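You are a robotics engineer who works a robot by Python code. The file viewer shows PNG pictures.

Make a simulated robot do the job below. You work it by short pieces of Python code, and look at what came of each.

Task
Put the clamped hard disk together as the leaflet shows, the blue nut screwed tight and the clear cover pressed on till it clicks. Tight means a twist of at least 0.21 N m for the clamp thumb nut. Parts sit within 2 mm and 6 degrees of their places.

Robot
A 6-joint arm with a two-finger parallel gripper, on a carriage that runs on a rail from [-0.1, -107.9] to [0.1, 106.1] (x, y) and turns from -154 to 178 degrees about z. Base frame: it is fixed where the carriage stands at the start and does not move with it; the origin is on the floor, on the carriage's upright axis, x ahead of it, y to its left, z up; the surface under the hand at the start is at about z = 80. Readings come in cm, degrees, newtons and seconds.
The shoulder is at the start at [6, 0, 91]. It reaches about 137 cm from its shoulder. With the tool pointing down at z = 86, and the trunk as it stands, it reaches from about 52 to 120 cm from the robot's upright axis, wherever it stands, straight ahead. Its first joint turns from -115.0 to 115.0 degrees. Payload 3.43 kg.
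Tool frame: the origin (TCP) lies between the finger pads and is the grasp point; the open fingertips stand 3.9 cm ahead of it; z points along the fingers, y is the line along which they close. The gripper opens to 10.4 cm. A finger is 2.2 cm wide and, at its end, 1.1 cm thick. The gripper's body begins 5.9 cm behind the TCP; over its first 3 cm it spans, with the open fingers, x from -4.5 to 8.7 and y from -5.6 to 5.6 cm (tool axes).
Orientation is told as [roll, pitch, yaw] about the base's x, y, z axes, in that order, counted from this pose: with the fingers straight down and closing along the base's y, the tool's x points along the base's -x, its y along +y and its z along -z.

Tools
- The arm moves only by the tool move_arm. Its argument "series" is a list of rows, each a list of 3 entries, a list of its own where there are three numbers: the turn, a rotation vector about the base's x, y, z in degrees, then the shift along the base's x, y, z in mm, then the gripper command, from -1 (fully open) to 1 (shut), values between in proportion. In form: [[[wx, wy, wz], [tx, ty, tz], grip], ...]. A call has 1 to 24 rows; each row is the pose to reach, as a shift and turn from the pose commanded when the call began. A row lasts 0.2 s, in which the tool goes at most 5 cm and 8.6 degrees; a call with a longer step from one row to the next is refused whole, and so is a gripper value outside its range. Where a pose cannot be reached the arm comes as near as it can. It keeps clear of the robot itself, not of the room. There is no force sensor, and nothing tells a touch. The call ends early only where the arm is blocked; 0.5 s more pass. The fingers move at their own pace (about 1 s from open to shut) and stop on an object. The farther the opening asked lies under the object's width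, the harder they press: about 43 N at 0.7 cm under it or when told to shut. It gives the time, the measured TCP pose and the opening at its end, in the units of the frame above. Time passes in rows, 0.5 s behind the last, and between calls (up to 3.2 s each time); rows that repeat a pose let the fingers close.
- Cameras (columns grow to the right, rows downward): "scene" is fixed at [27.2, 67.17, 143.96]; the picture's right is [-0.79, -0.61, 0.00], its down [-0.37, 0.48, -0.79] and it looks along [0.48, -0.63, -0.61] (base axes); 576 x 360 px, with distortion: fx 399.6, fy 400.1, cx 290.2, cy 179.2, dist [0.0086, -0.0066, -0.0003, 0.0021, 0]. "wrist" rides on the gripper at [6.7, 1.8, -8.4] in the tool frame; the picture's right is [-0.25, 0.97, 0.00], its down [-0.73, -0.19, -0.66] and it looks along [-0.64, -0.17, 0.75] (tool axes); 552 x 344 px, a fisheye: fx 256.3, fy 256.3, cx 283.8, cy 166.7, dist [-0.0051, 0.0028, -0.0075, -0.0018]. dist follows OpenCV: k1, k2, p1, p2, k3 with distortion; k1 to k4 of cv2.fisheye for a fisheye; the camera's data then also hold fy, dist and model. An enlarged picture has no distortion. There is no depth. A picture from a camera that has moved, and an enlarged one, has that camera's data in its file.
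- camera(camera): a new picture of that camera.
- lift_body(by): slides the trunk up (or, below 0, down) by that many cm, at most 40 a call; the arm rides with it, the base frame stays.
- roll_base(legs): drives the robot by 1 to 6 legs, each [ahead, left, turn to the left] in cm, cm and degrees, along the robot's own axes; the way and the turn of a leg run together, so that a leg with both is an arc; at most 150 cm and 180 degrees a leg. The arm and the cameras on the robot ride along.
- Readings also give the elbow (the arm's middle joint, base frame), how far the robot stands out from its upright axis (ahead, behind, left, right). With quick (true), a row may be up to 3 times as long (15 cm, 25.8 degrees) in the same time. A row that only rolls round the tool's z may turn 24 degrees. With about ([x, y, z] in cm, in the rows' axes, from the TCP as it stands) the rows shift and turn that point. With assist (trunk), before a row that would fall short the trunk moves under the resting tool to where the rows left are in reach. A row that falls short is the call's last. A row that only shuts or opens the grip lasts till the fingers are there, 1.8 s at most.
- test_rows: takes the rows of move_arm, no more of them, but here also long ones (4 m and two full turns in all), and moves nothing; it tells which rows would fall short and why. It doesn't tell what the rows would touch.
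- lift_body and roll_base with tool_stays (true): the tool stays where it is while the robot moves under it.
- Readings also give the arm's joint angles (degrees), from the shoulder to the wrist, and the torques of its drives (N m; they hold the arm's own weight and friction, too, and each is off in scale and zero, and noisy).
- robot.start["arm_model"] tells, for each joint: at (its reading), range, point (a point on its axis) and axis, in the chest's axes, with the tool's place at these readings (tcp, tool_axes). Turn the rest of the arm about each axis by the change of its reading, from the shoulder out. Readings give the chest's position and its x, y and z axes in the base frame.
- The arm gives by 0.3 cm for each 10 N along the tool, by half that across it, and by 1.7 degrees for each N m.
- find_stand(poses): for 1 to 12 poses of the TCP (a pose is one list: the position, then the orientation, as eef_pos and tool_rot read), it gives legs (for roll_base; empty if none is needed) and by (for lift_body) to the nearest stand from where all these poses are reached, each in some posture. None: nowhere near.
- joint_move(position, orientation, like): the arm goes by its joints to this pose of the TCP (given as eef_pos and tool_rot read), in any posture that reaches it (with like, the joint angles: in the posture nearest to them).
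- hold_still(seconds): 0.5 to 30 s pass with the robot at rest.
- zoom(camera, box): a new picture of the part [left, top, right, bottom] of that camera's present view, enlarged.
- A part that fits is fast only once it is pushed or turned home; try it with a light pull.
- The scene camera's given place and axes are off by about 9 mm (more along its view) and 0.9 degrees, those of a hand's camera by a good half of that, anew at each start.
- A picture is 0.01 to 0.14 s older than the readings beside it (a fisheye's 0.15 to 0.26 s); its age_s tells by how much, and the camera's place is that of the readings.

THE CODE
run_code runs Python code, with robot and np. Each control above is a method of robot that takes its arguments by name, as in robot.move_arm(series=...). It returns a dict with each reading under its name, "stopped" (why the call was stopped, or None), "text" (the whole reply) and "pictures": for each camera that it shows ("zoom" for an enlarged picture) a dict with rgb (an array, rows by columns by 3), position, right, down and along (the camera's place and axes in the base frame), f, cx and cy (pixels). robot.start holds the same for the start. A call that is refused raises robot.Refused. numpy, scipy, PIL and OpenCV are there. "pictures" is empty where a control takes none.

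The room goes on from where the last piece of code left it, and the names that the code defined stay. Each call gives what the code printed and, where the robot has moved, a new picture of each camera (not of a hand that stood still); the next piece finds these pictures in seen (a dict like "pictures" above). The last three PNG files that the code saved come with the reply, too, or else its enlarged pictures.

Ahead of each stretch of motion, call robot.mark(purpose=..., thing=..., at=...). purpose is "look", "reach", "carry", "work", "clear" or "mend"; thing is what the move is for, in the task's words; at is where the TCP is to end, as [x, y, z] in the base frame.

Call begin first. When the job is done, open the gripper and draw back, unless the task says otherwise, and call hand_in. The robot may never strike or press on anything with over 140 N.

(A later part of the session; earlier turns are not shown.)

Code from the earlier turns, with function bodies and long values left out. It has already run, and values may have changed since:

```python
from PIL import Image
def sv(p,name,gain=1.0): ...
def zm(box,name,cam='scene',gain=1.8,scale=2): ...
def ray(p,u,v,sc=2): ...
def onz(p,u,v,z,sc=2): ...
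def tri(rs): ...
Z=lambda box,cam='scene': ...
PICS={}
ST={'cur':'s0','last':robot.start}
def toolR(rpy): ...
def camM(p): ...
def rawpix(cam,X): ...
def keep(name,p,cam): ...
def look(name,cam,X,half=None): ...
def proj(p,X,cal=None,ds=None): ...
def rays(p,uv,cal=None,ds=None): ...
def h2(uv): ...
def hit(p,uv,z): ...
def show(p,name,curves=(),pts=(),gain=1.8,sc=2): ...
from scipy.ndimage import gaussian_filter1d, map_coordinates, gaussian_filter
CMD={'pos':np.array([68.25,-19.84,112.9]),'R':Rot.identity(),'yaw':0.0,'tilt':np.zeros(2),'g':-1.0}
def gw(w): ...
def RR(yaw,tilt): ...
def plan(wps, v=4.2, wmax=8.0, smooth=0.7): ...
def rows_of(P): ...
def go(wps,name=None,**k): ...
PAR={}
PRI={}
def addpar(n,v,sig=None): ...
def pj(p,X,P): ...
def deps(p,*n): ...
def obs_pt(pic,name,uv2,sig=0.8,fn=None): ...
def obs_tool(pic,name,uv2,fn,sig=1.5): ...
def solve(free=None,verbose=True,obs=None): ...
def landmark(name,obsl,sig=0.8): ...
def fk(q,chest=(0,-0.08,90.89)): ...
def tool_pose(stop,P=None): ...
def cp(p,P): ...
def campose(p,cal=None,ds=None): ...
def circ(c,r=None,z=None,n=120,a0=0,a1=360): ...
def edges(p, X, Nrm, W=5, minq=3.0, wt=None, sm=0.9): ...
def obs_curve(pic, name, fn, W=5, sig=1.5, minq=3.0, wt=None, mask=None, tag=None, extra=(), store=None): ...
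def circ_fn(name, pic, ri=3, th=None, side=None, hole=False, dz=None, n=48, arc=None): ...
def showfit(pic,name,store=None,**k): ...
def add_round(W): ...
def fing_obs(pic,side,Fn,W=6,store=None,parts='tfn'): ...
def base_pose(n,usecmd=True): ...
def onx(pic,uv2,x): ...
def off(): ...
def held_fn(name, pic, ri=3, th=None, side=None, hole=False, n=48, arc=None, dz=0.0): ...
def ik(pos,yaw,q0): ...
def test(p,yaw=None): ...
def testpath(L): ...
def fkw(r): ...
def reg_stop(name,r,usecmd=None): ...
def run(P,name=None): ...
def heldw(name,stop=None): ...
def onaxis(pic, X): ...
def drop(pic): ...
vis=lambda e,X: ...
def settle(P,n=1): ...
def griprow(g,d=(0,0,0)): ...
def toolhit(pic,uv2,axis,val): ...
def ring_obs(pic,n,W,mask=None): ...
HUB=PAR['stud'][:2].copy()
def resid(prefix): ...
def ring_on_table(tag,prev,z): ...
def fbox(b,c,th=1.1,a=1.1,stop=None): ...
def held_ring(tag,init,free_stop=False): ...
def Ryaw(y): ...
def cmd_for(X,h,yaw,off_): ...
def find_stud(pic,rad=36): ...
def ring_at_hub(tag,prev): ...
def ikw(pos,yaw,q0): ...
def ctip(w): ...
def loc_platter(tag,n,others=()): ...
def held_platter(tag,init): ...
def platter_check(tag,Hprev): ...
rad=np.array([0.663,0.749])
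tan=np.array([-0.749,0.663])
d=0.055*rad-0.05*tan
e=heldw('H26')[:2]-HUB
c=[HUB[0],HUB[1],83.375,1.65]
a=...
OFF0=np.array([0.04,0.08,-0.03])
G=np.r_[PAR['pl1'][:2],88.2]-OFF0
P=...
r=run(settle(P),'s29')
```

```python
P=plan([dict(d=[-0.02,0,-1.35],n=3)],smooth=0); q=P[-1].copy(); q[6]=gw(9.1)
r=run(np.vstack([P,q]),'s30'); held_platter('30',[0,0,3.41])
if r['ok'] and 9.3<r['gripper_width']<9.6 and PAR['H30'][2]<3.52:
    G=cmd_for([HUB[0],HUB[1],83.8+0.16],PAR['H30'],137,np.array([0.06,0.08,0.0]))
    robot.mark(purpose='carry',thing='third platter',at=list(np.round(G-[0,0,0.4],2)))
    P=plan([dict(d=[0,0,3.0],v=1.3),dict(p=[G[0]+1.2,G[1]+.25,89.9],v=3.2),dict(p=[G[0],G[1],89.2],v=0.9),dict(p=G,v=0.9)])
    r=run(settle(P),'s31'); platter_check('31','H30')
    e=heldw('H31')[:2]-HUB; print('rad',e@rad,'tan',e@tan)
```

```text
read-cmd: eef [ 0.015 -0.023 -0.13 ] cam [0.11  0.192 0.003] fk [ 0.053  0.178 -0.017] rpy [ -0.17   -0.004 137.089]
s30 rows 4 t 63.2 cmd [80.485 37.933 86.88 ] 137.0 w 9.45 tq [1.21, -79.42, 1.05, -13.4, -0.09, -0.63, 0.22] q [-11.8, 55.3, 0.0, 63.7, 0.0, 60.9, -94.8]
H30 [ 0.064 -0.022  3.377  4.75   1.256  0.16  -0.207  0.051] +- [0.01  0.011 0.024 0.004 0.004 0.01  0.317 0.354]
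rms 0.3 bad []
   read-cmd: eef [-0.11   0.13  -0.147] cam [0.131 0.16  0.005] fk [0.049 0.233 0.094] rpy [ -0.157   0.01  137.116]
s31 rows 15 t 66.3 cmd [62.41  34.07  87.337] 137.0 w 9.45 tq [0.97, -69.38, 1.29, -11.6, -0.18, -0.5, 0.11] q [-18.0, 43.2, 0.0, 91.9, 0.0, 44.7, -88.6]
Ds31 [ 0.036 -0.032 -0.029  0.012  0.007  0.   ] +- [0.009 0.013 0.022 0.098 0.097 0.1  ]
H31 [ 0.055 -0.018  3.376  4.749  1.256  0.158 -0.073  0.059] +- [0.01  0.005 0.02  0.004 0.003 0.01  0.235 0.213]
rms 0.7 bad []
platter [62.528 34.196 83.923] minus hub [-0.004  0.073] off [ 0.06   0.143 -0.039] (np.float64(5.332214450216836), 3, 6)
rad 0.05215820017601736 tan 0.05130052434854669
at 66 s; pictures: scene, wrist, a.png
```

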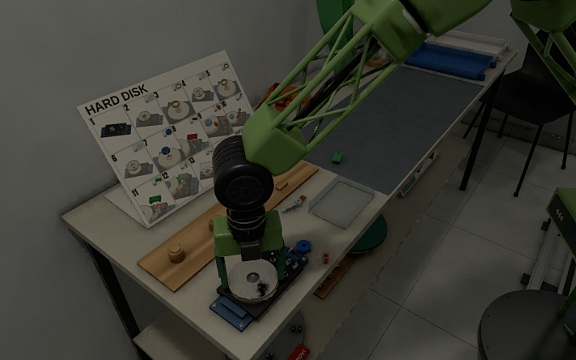

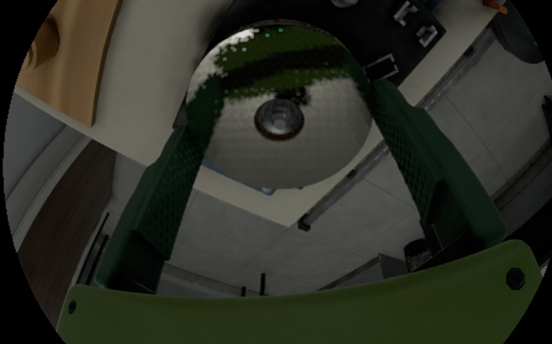

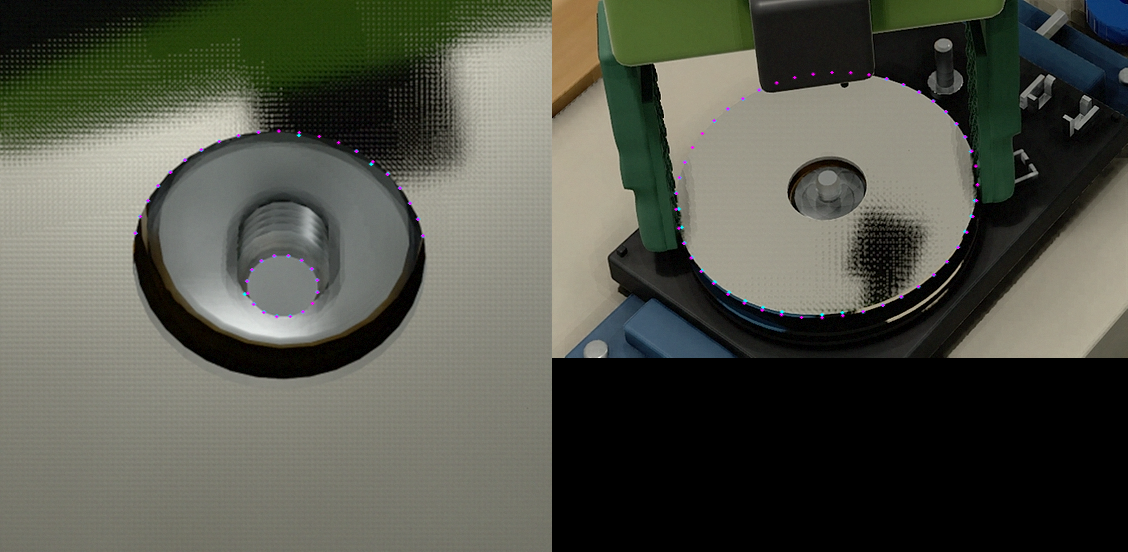

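```python
d=-0.05*rad-0.025*tan
r=run(settle(plan([dict(d=[d[0],d[1],-0.34],n=2)],smooth=0)),'s32'); platter_check('32','H31')
look('32nut','scene',PAR['nut'][:3],32); show('32nut','b.png',curves=[circ(PAR['nut'])],sc=1)
```

```text
read-cmd: eef [ 0.015  0.044 -0.147] cam [ 0.196  0.046 -0.023] fk [0.005 0.149 0.117] rpy [ -0.223   0.095 137.131]
s32 rows 3 t 67.0 cmd [62.395 34.016 86.997] 137.0 w 9.45 tq [0.66, -67.18, 0.42, -10.14, 0.02, -0.39, 0.14] q [-18.0, 43.3, 0.0, 92.2, -0.1, 44.3, -88.6]
Ds32 [-0.041  0.074  0.031  0.024  0.003  0.   ] +- [0.01  0.014 0.024 0.098 0.099 0.1  ]
H32 [ 0.054 -0.017  3.378  4.748  1.256  0.157  0.061 -0.033] +- [0.01  0.006 0.022 0.004 0.003 0.01  0.238 0.238]
rms 0.59 bad []
platter [62.49  34.153 83.64 ] minus hub [-0.041  0.03 ] off [0.031 0.154 0.02 ] (np.float64(5.427444753141408), 2, -13)
at 67 s; pictures: scene, wrist, a.png, b.png
```

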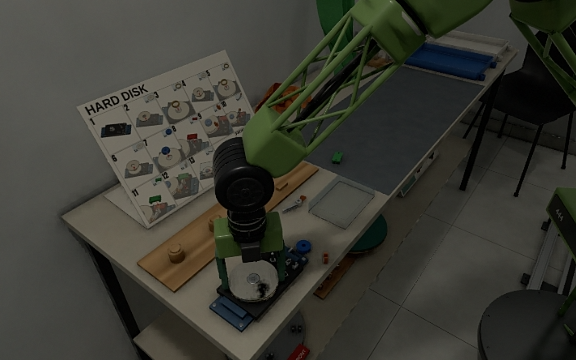

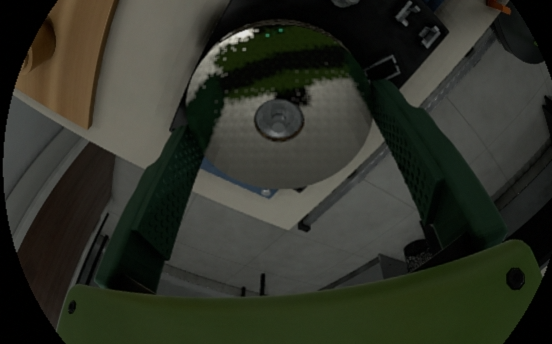

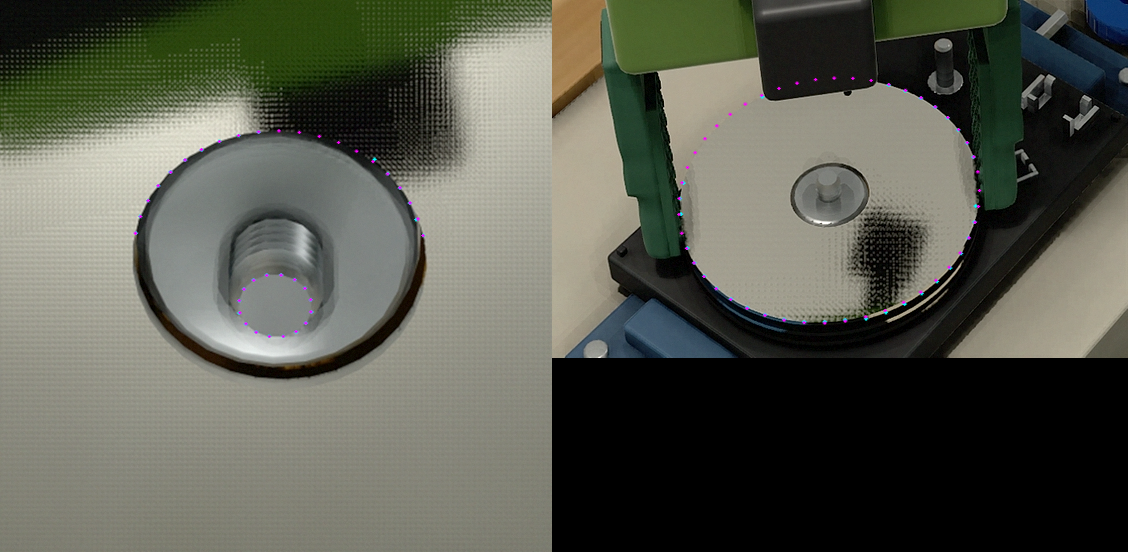

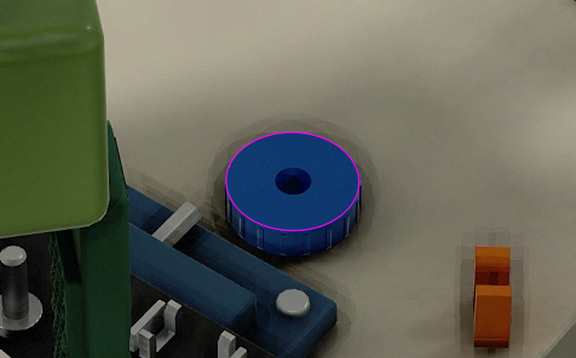

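```python
robot.mark(purpose='clear',thing='third platter',at=[62.4,34.0,89.8])
r=robot.move_arm(series=rows_of(griprow(gw(10.15)))); CMD['g']=gw(10.15); print(r['gripper_width'])
OFF0=np.array([0.03,0.05,0.0])
G=np.r_[PAR['nut'][:2],80.76+0.7+ctip(4.0)]-OFF0
robot.mark(purpose='reach',thing='blue nut',at=[61.35,19.4,82.9])
P=plan([dict(d=[0,0,2.6],v=1.5),dict(p=[G[0],G[1]+1.0,88.6],g=gw(4.0),yaw=95,v=3.4),dict(p=[G[0],G[1],86.8],v=1.4),dict(p=G,v=1.2)]); print(P[:,[0,1,2,3,6]])
r=run(settle(P),'s33')
look('33hub','scene',[62.5,33.5,83],48); look('33nut','wrist',PAR['nut'][:3],50); look('33s','scene',PAR['nut'][:3]+[0,0,.5],48); look('33ramp','wrist',[55.3,19,81],46); look('33base','wrist',[60.5,27,82.5],60)
def nut_obs(pic,n,W,mask=None):
    obs_curve(pic,n,circ_fn(n,pic,side='far'),W,wt=[1,0,-1],mask=mask); obs_curve(pic,n,circ_fn(n,pic,ri=4,n=24),min(W,8),wt=[0,0,1],tag=n+'i')
PRI['Ds33']=(np.zeros(6),np.array([.1]*3+[.1]*3))
for W in (20,8,3): nut_obs('33nut','nut',W); solve(free=['Ds33'],verbose=W==3)
R,T=tool_pose('s33'); print('nut-tool',PAR['nut'][:3]-T,'off',off())
a=showfit('33nut',None,sc=1,gain=2); b=show('33s',None,sc=1,curves=[circ(PAR['nut'])]); b=np.pad(b,((0,a.shape[0]-b.shape[0]),(0,0),(0,0))); Image.fromarray(np.hstack([a,b])).save('a.png')
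addpar('P3',[HUB[0],HUB[1],83.56,4.75,1.25,.16],[.03,.03,9,.003,9,.01])
for W in (6,3): obs_curve('33hub','P3',circ_fn('P3','33hub',side='far'),W); solve(free=['P3'],verbose=W==3)
showfit('33hub','b.png'); show('33ramp','c.png')
```

```text
10.07
[[ 62.395  34.016  87.363 137.     -0.952]
 [ 62.39   33.953  88.399 136.806  -0.946]
 [ 62.326  33.137  89.281 134.296  -0.876]
 [ 62.166  31.09   89.379 128.001  -0.699]
 [ 61.973  28.623  89.203 120.413  -0.485]
 [ 61.779  26.147  89.023 112.8    -0.27 ]
 [ 61.585  23.673  88.841 105.19   -0.056]
 [ 61.414  21.417  88.542  98.493   0.132]
 [ 61.334  20.029  87.784  95.354   0.221]
 [ 61.325  19.49   86.671  95.      0.231]
 [ 61.325  19.363  85.537  95.      0.231]
 [ 61.325  19.36   84.675  95.      0.231]
 [ 61.325  19.36   84.383  95.      0.231]]
   read-cmd: eef [-0.005  0.11  -0.013] cam [-0.007  0.156  0.076] fk [-0.088  0.196  0.134] rpy [ 0.034 -0.111 95.152]
s33 rows 14 t 70.5 cmd [61.325 19.36  84.383] 95.0 w 4.02 tq [0.66, -61.69, 1.28, -9.09, -0.17, -0.6, 0.09] q [-11.2, 38.4, 0.0, 109.1, 0.2, 32.5, -53.7]
Ds33 [-0.052 -0.017  0.113 -0.003  0.002 -0.   ] +- [0.009 0.019 0.03  0.099 0.099 0.1  ]
rms 0.57 bad []
nut-tool [ 0.115 -0.087 -3.808] off [-0.085  0.137  0.185]
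P3 [62.518 34.109 83.498  4.75   1.25   0.16 ] +- [0.025 0.024 0.043 0.003 9.    0.01 ]
rms 0.2 bad []
at 71 s; pictures: scene, wrist, a.png, b.png, c.png
```

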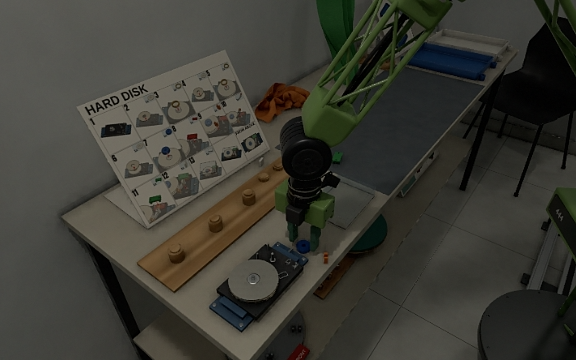

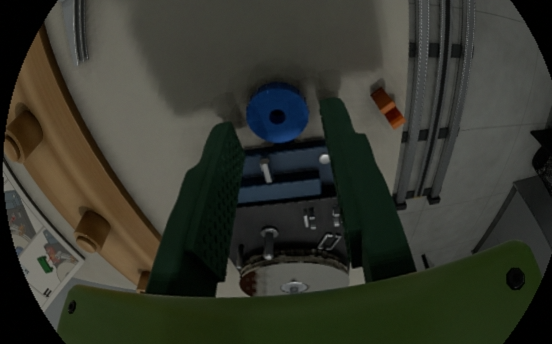

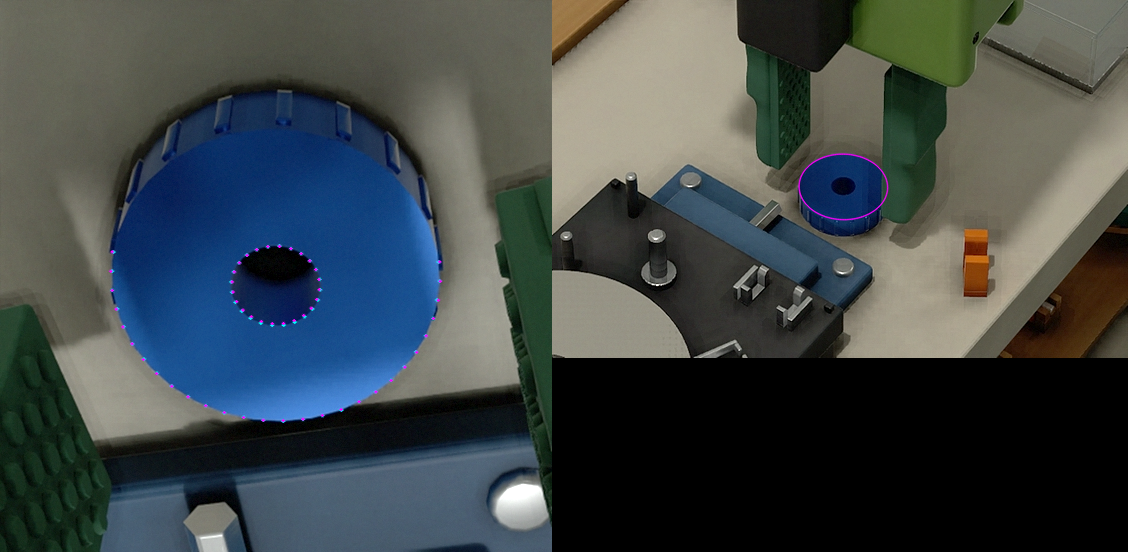

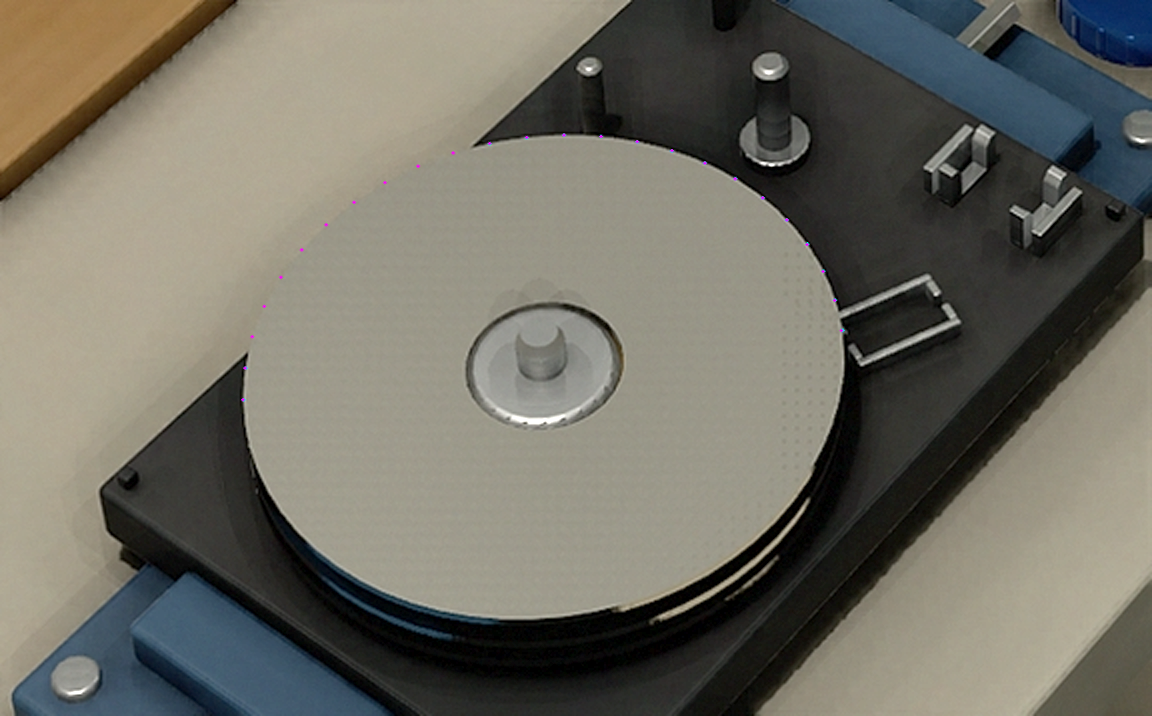

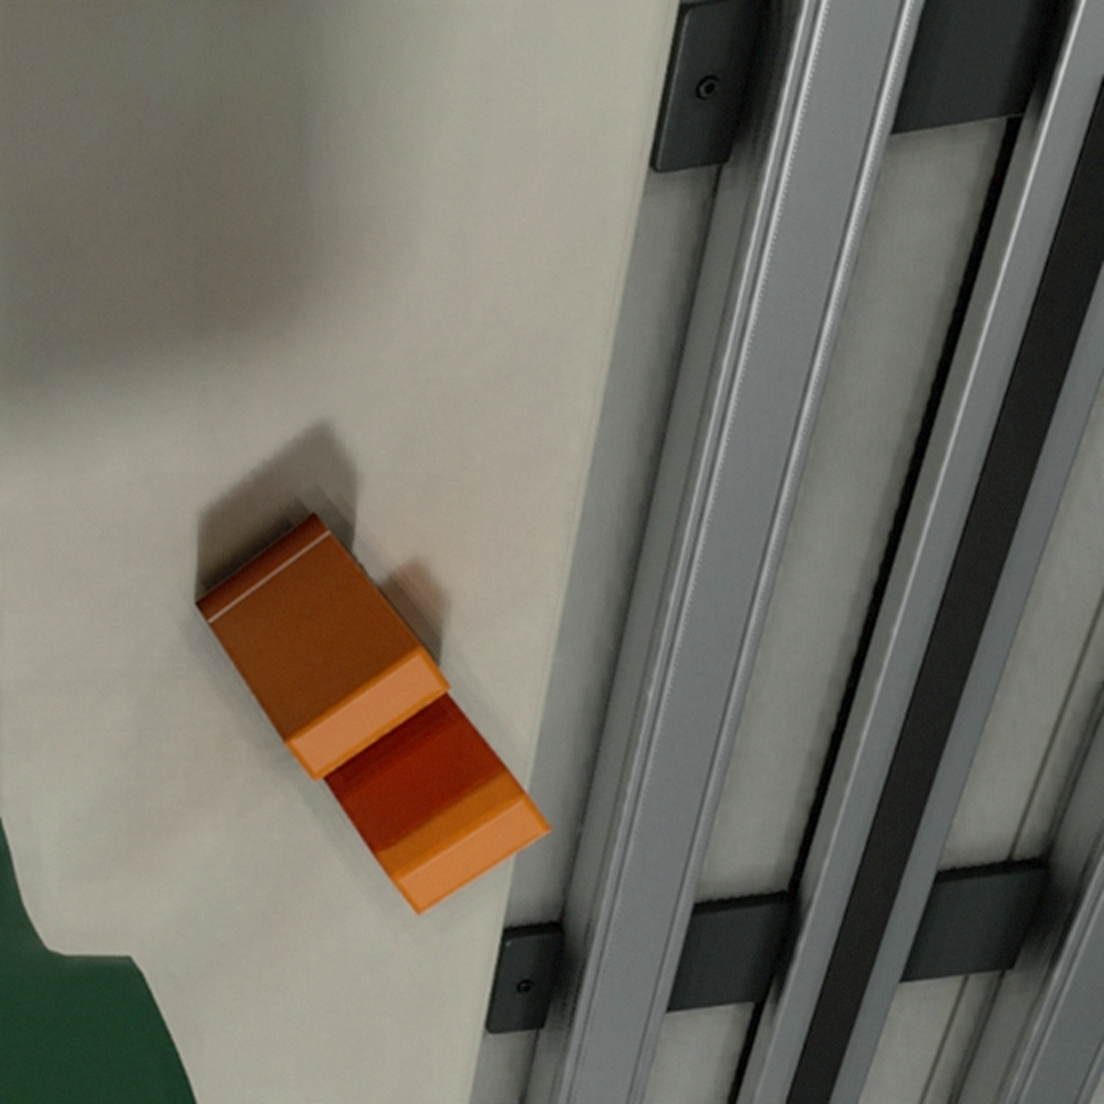

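```python
P=plan([dict(d=[0.07,-0.05,-1.62],n=3)],smooth=0); q=P[-1].copy(); q[6]=gw(2.6)
r=run(np.vstack([P,q]),'s34')
def held_nut(tag,init):
    st=ST['cur']; H='H'+tag; addpar(H,list(init[:3])+[1.598,.425,.85,0,0],[.3,.1,.3,.003,.01,.01,1.5,1.5]); C=heldw(H)
    look(tag+'nut','wrist',C,50); look(tag+'s','scene',C,48)
    for W in (20,8,3):
        obs_curve(tag+'nut',H,held_fn(H,tag+'nut',side='far'),W,wt=[1,0,-1],extra=['D'+st],mask=lambda e,X:(e[:,0]>110)&(e[:,0]<440)); obs_curve(tag+'nut',H,held_fn(H,tag+'nut',ri=4,n=24),min(W,10),wt=[0,0,1],tag=H+'i',extra=['D'+st])
        obs_curve(tag+'nut',H,held_fn(H,tag+'nut',side='wall'),min(W,5),tag=H+'w',wt=[0,-1,-1],extra=['D'+st],minq=1.5)
        solve(free=[H],verbose=W==3)
    return H
held_nut('34',[0,0,2.17])
if r['ok'] and 3.0<r['gripper_width']<3.4:
    G=cmd_for([HUB[0],HUB[1],84.65+0.85],PAR['H34'],212,np.array([0.02,0.10,0.0]))
    robot.mark(purpose='carry',thing='blue nut',at=list(np.round(G-[0,0,0.6],2)))
    P=plan([dict(d=[0,0,3.4],v=1.8),dict(d=[.1,1.5,2.6],yaw=112),dict(p=[G[0],G[1]-.3,89.2],yaw=208),dict(p=G,yaw=212,v=0.7)],wmax=8.3); print(len(P)); print(robot.test_rows(series=rows_of(P))['text'])
    r=run(settle(P),'s35')
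    held_nut('35',PAR['H34']); look('35plat','wrist',PAR['P3'][:3],110)
    showfit('35nut','a.png'); show('35plat','b.png',curves=[circ(PAR['P3'])]); show('35s','c.png')
```

```text
read-cmd: eef [-0.055  0.1    0.097] cam [ 0.082  0.193 -0.053] fk [-0.086  0.283  0.171] rpy [-0.043 -0.031 95.135]
s34 rows 4 t 72.3 cmd [61.395 19.31  82.763] 95.0 w 3.08 tq [1.43, -60.77, 1.5, -8.84, -0.24, -0.68, 0.29] q [-11.2, 39.5, 0.0, 109.4, 0.1, 31.1, -53.6]
H34 [ 0.084 -0.018  1.966  1.598  0.436  0.85   0.131 -0.078] +- [0.036 0.011 0.056 0.003 0.003 0.01  0.443 0.585]
rms 0.75 bad []
21
every row is in reach
   read-cmd: eef [-0.04   0.098 -0.046] cam [0.095 0.2   0.031] fk [0.097 0.241 0.102] rpy [  -0.061   -0.166 -147.88 ]
s35 rows 22 t 76.8 cmd [62.45  33.962 87.466] 212.0 w 3.08 tq [1.15, -68.21, 1.41, -11.69, -0.15, -0.56, 0.13] q [-17.9, 43.2, 0.0, 91.7, 0.1, 45.2, -163.8]
H35 [ 0.094 -0.013  1.948  1.598  0.43   0.85   0.21   0.218] +- [0.04  0.014 0.064 0.003 0.007 0.01  0.504 0.671]
rms 0.63 bad []
at 77 s; pictures: scene, wrist, a.png, b.png, c.png
```

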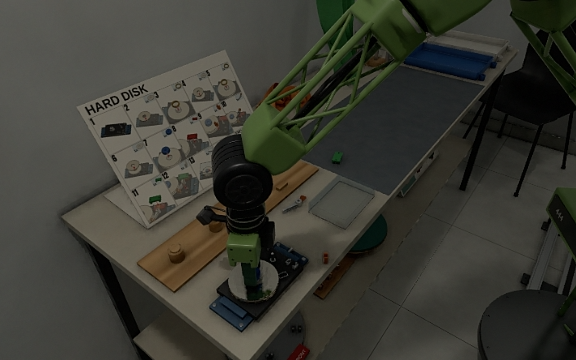

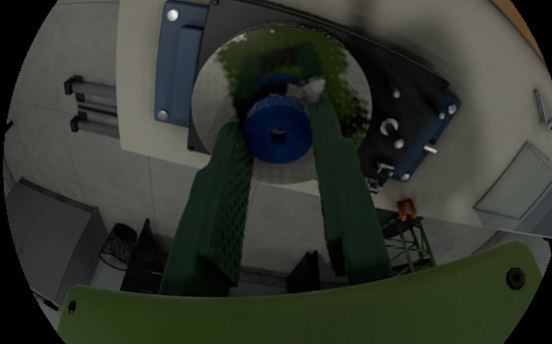

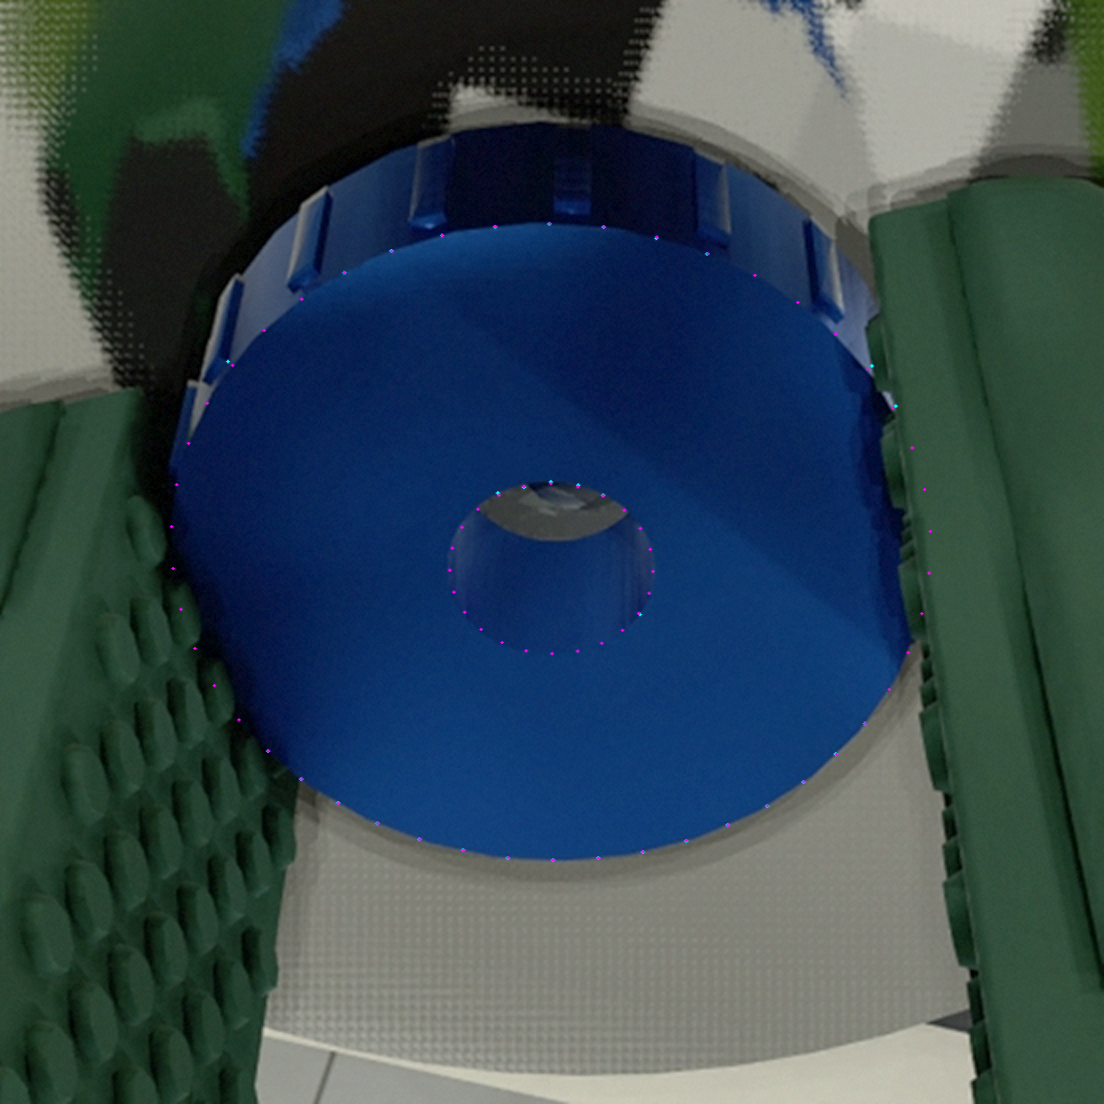

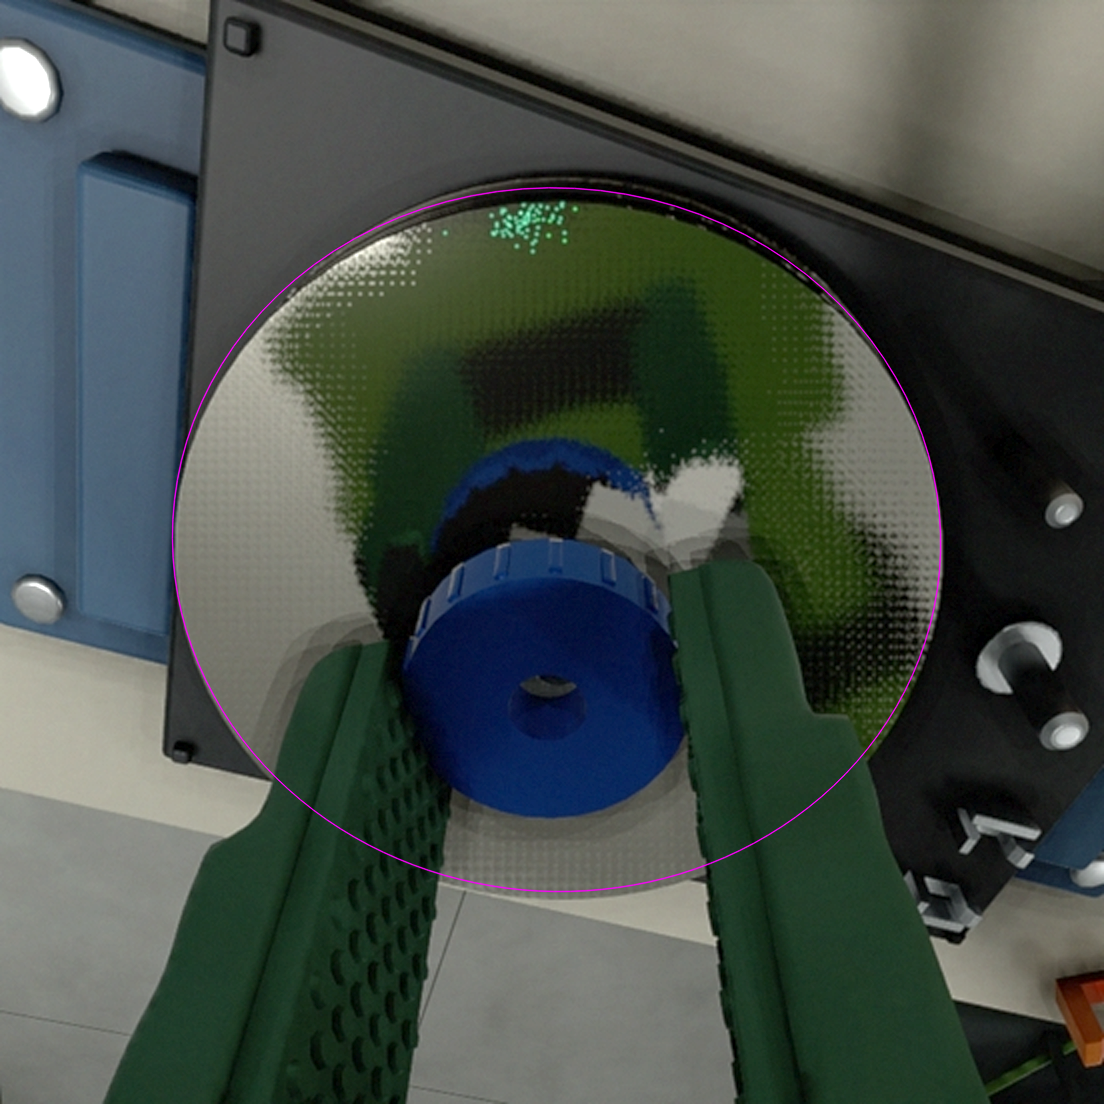

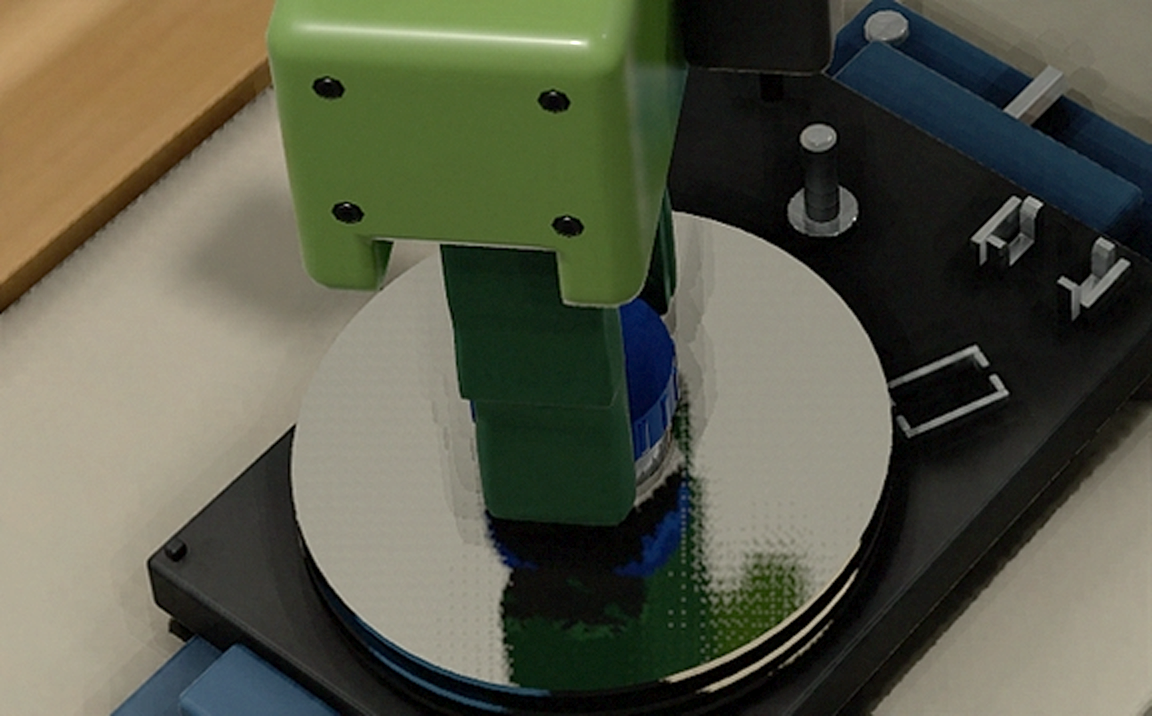

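```python
look('35pins','wrist',[64.3,27.5,83.9],46); look('35z','scene',[62.5,34.1,85],24)
show('35pins','a.png'); c=heldw('H35'); show('35z','b.png',gain=2.2,curves=[circ(c,1.6),circ(c,1.6,z=c[2]-.85,a0=50,a1=230)])
R,T=tool_pose('s34'); c=heldw('H34','s34'); print(c,PAR['nut']); show('34s','c.png',curves=[circ(c,1.6)])
```

```text
[61.403 19.421 80.876] [61.355 19.41  80.761  1.595  0.425]
at 77 s; pictures: a.png, b.png, c.png
```

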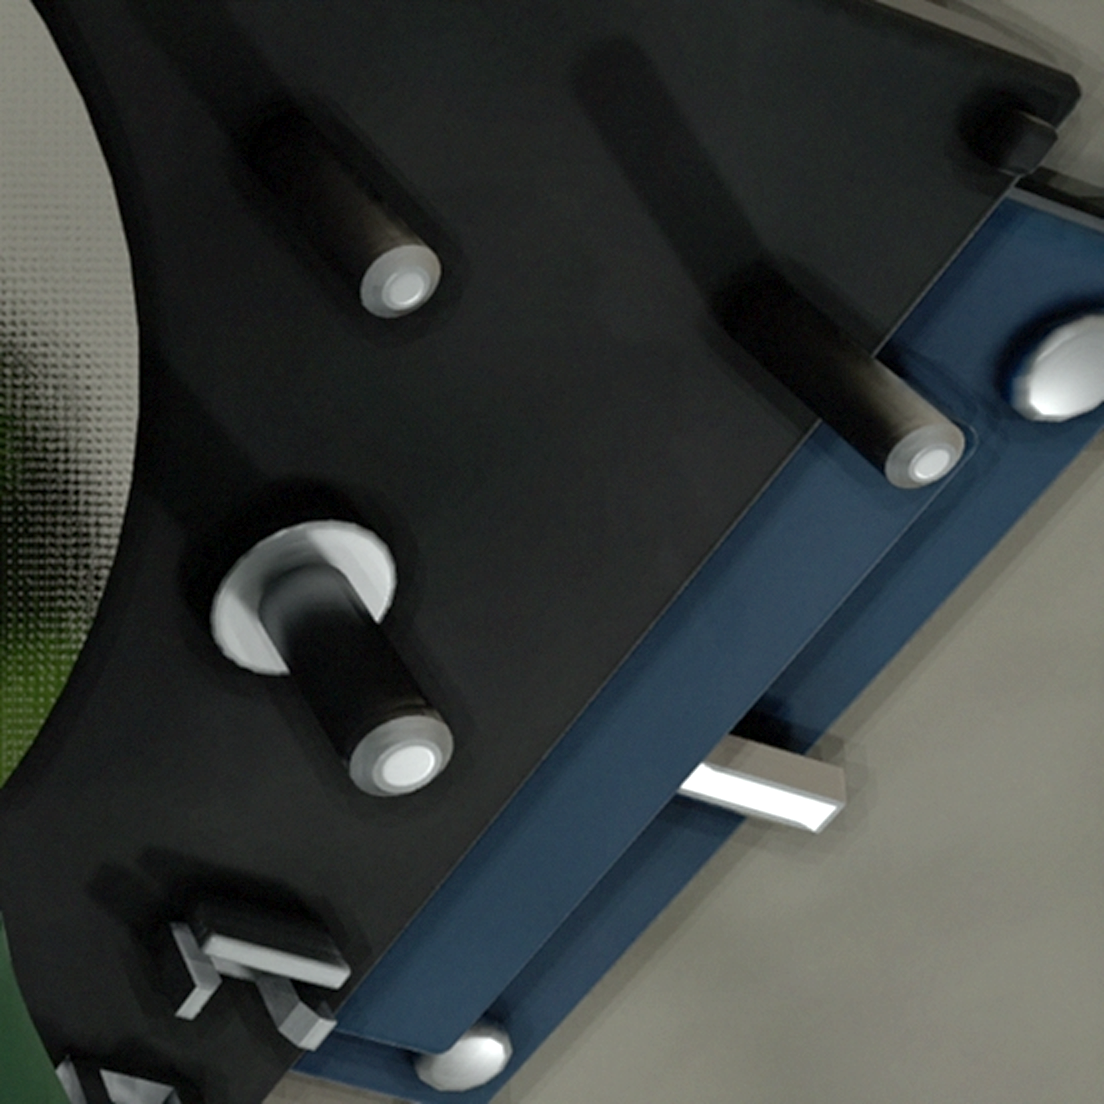

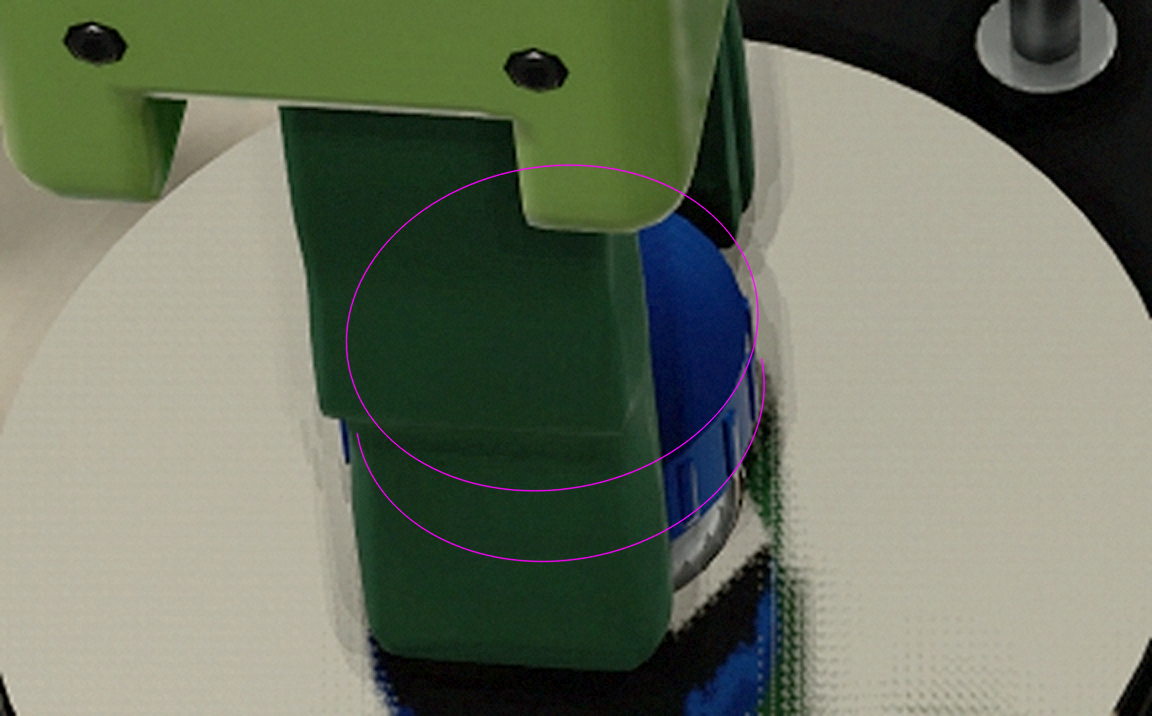

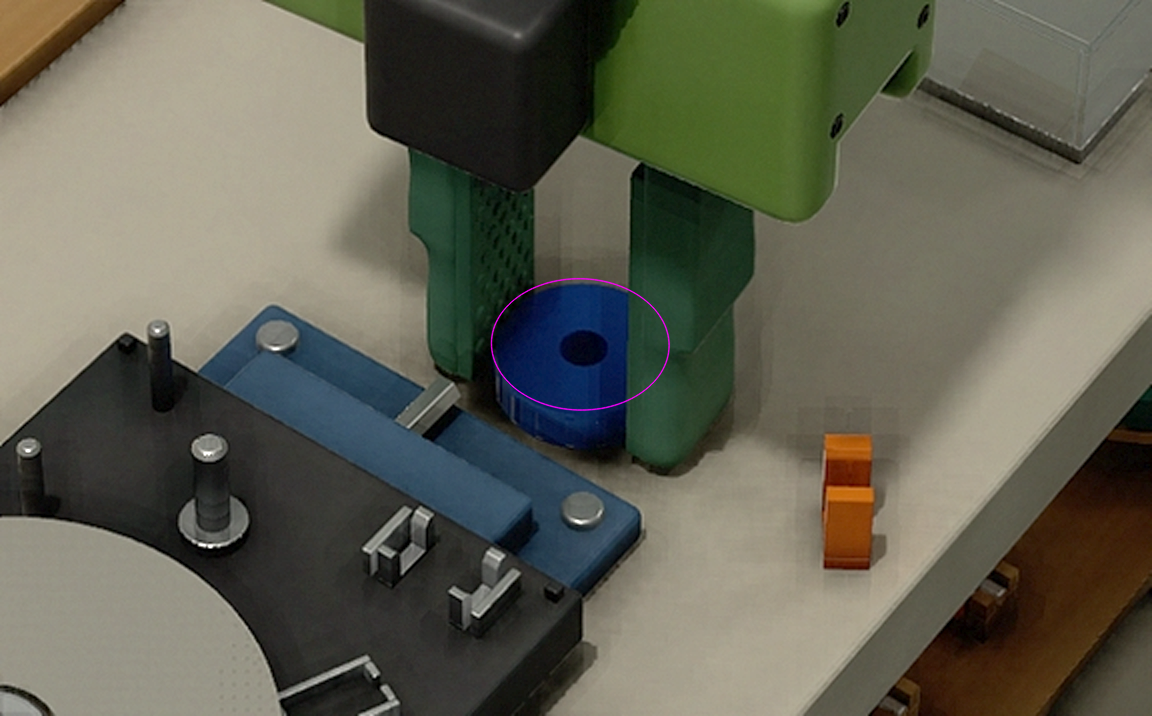

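```python
PRI['Ds35']=(np.zeros(6),np.array([.1]*3+[.12]*3))
obs_pt('35pins','pin2',[406,288],.8);obs_pt('35pins','pin1',[932,463],.8);obs_pt('35pins','pivot',[409,766],.8)
solve(free=['Ds35'])
for pic in ['34nut','33nut']: drop(pic)
PRI['H35'][1][3]=0.012
mk=lambda e,X:(e[:,0]<200)|(e[:,0]>380)|((e[:,0]>225)&(e[:,0]<350)&(e[:,1]>430))
for W in (7,4,3):
    obs_curve('35plat','P3',circ_fn('P3','35plat',side='far',n=72),W,mask=lambda e,X:((e[:,0]<130)&(e[:,1]<385))|((e[:,0]>440)&(e[:,1]<350))|((e[:,0]>225)&(e[:,0]<340)&(e[:,1]>430)))
    obs_curve('35z','H35',held_fn('H35','35z',n=72),W+3,extra=['Ds35'],mask=lambda e,X:(e[:,0]>336)&(e[:,1]<150)&(e[:,1]>106),wt=[1,1,-1.5],sig=2.5)
    obs_curve('34s','H35',held_fn('H35','34s',ri=4,n=16),W,extra=['Ds34'],wt=[0,0,1])
    obs_curve('34nut','H35',held_fn('H35','34nut',side='far'),W,wt=[1,0,-1],extra=['Ds34'],mask=lambda e,X:(e[:,0]>130)&(e[:,0]<430))
    nut_obs('33nut','nut',W+2,mask=lambda e,X:(e[:,1]>320)); obs_curve('33nut','nut',circ_fn('nut','33nut',side='wall'),W+2,tag='nutw',wt=[0,-1,-1],minq=1.5)
    solve(verbose=['wrist','scene','stud','pivot','pin1','pin2','P3','nut','H35','Ds35','Ds34','Ds33'] if W==3 else False)
HUB=PAR['stud'][:2].copy(); e=heldw('H35')[:2]-HUB; print(heldw('H35'),e,'rad',e@rad,'tan',e@tan,off(),heldw('H35','s34'))
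resid('35');resid('34');resid('33')
a=showfit('35plat',None,sc=1,gain=2); b=showfit('35z',None,sc=1); b=np.pad(b,((0,a.shape[0]-b.shape[0]),(0,0),(0,0))); Image.fromarray(np.hstack([a,b])).save('a.png')
```

```text
Ds35 [ 0.024  0.05  -0.121  0.022 -0.021 -0.096] +- [0.018 0.025 0.037 0.114 0.115 0.097]
rms 0.59 bad []
scene [-0.334 -0.008 -1.104  0.139 -0.087  0.773] +- [0.104 0.12  0.061 0.072 0.064 0.066]
wrist [ 0.165 -0.196  0.929  0.597 -0.06  -0.22 ] +- [0.014 0.02  0.027 0.052 0.053 0.034]
pin1 [65.898 25.694 83.81 ] +- [0.021 0.025 0.034]
pin2 [65.888 29.104 83.811] +- [0.019 0.021 0.032]
pivot [63.348 27.394 84.024] +- [0.018 0.023 0.033]
nut [61.373 19.395 80.749  1.587  0.432] +- [0.019 0.02  0.03  0.007 0.003]
stud [62.549 34.108 84.318  0.298] +- [0.02  0.023 0.035 0.001]
P3 [62.503 34.122 83.517  4.75   1.25   0.16 ] +- [0.02  0.021 0.041 0.003 9.    0.01 ]
H35 [ 0.081 -0.016  1.993  1.598  0.429  0.85   0.301 -0.065] +- [0.033 0.013 0.052 0.008 0.007 0.01  0.472 0.513]
Ds35 [ 0.066  0.067 -0.051  0.022 -0.004 -0.067] +- [0.025 0.025 0.035 0.112 0.114 0.106]
Ds34 [-0.07  -0.001 -0.037  0.     0.005 -0.   ] +- [0.037 0.058 0.061 0.1   0.1   0.1  ]
Ds33 [-0.033 -0.028  0.1    0.007 -0.005 -0.   ] +- [0.021 0.035 0.049 0.099 0.098 0.1  ]
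rms 0.44 bad [(('33nut', 'nutw'), 1.7)]
[62.621 34.264 85.458] [0.071 0.155] rad 0.1637531272082199 tan 0.049522422272066526 [ 0.117  0.246 -0.015] [61.33  19.423 80.811]
('35nut', 'H35') 16 0.16 
('35nut', 'H35i') 6 0.91 
('35nut', 'H35w') 11 1.49 
('35pins', 'pin2') 2 0.13 [0.2 0. ]
('35pins', 'pin1') 2 0.18 [-0.2  0.2]
('35pins', 'pivot') 2 0.25 [-0.3 -0.2]
('35plat', 'P3') 35 0.35 
('35z', 'H35') 8 1.99 
('34s', 'H35') 16 0.24 
('34nut', 'H35') 15 0.18 
('33hub', 'P3') 16 0.3 
('33nut', 'nut') 20 0.37 
('33nut', 'nuti') 24 0.18 
('33nut', 'nutw') 16 2.59
at 77 s; pictures: a.png
```

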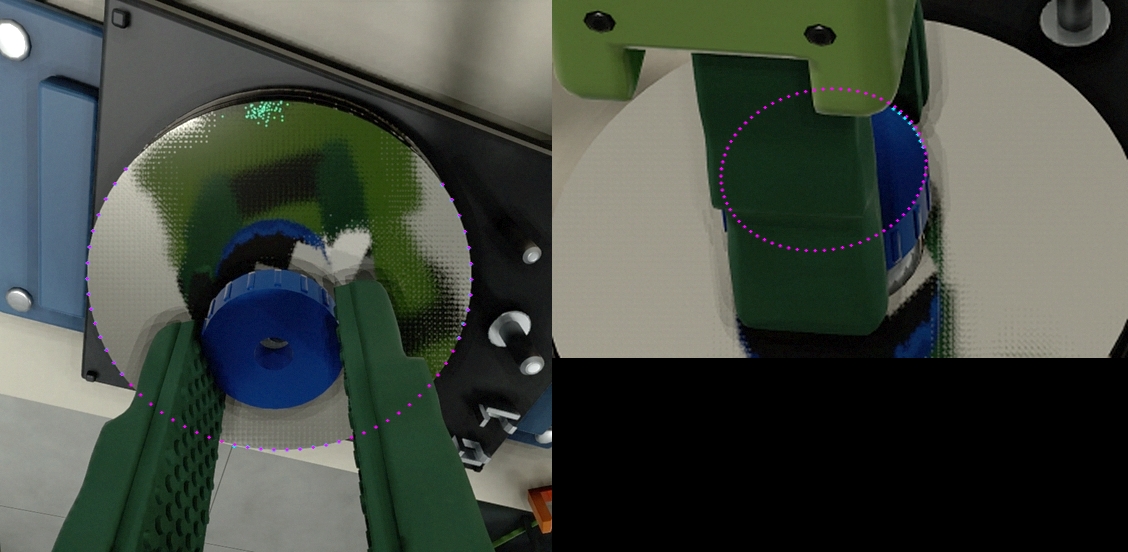

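```python
d=-0.155*rad-0.03*tan
r=run(settle(plan([dict(d=[d[0],d[1],-0.12],n=1),dict(d=[0,0,-0.55],n=2)],smooth=0)),'s36')
def find_pin(pic,name,rf,rad_=26):
    p=PICS[pic]; g=gaussian_filter(p['rgb'].astype(float).mean(2),0.8); uv=proj(p,circ(PAR[name],r=rf,n=25)[:-1]); c0=uv.mean(0)
    du,dv=np.meshgrid(np.arange(-rad_,rad_+.1,.5),np.arange(-rad_,rad_+.1,.5)); D=np.stack([du.ravel(),dv.ravel()],1)
    f=lambda k:map_coordinates(g,np.moveaxis(((uv-c0)*k+c0)[None]+D[:,None],2,0)[::-1],order=1)
    dd=f(.82)-f(1.18); sc_=np.clip(dd,-8,8).mean(1)-0.3*np.minimum(f(.82).std(1),10)+0.02*f(1.5).mean(1); i=np.argmax(sc_)
    return (c0+D[i]+.5)*2-.5,sc_[i]
def loc_pins(tag,names=('pin1','pin2','pivot'),centre=(64.3,27.5,83.9),half=46):
    st=ST['cur']; look(tag+'pins','wrist',centre,half); out=[]
    for n in names:
        uv,sc_=find_pin(tag+'pins',n,0.17 if n=='pivot' else 0.095); obs_pt(tag+'pins',n,uv,.8); out.append(h2(uv))
    return out
def nut_state(tag,prev,pins=True):
    st=ST['cur']; H='H'+tag; addpar(H,PAR[prev].copy(),[.05,.03,.08,.003,.005,.01,1,1]); PRI['D'+st]=(np.zeros(6),np.array([.12]*3+[.15]*3))
    look(tag+'nut','wrist',heldw(H),50); look(tag+'plat','wrist',PAR['P3'][:3],112); look(tag+'z','scene',[62.5,34.1,84.3],24)
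    pts=loc_pins(tag) if pins else []
    if pins: solve(free=['D'+st],verbose=False)
    for W in (9,5,3):
        obs_curve(tag+'plat','P3',circ_fn('P3',tag+'plat',side='far',n=72),W,mask=lambda e,X:((e[:,0]<130)&(e[:,1]<370))|((e[:,0]>440)&(e[:,1]<340))|((e[:,0]>225)&(e[:,0]<340)&(e[:,1]>430)))
        obs_curve(tag+'nut',H,held_fn(H,tag+'nut',side='far'),W,wt=[1,0,-1],extra=['D'+st],mask=lambda e,X:(e[:,0]>130)&(e[:,0]<430))
        solve(free=['D'+st,H],verbose=W==3)
    e=heldw(H)[:2]-HUB; print('nut top',heldw(H),'rad',e@rad,'tan',e@tan,'off',off())
    c=heldw(H); a=showfit(tag+'plat',None,sc=1,gain=2); b=show(tag+'z',None,sc=1,gain=2.2,curves=[circ(c,1.6)]); b=np.pad(b,((0,a.shape[0]-b.shape[0]),(0,0),(0,0))); 
    top=np.hstack([a,b]); 
    low=np.hstack([showfit(tag+'nut',None,sc=1,gain=2),show(tag+'pins',None,sc=1,pts=pts) if pins else 0*a]); low=np.pad(low,((0,0),(0,top.shape[1]-low.shape[1]),(0,0)))
    Image.fromarray(np.vstack([top,low])).save('a.png')
nut_state('36','H35')
```

```text
read-cmd: eef [-0.05   0.044  0.124] cam [0.19  0.253 0.037] fk [0.051 0.222 0.178] rpy [  -0.063   -0.101 -147.916]
s36 rows 4 t 77.7 cmd [62.37  33.826 86.796] 212.0 w 2.94 tq [0.22, -65.42, 1.27, -9.55, -0.24, -0.19, 0.26] q [-17.9, 43.4, 0.0, 92.2, 0.1, 44.5, -163.8]
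Ds36 [ 0.044  0.069 -0.054 -0.046  0.065  0.245] +- [0.013 0.013 0.013 0.114 0.133 0.089]
H36 [ 0.076 -0.015  1.984  1.598  0.429  0.85   0.26  -0.085] +- [0.039 0.019 0.046 0.003 0.005 0.01  0.857 0.892]
rms 0.62 bad []
nut top [62.528 34.121 84.877] rad -0.00484839042653912 tan 0.023807072540703366 off [0.108 0.242 0.066]
at 78 s; pictures: scene, wrist, a.png
```

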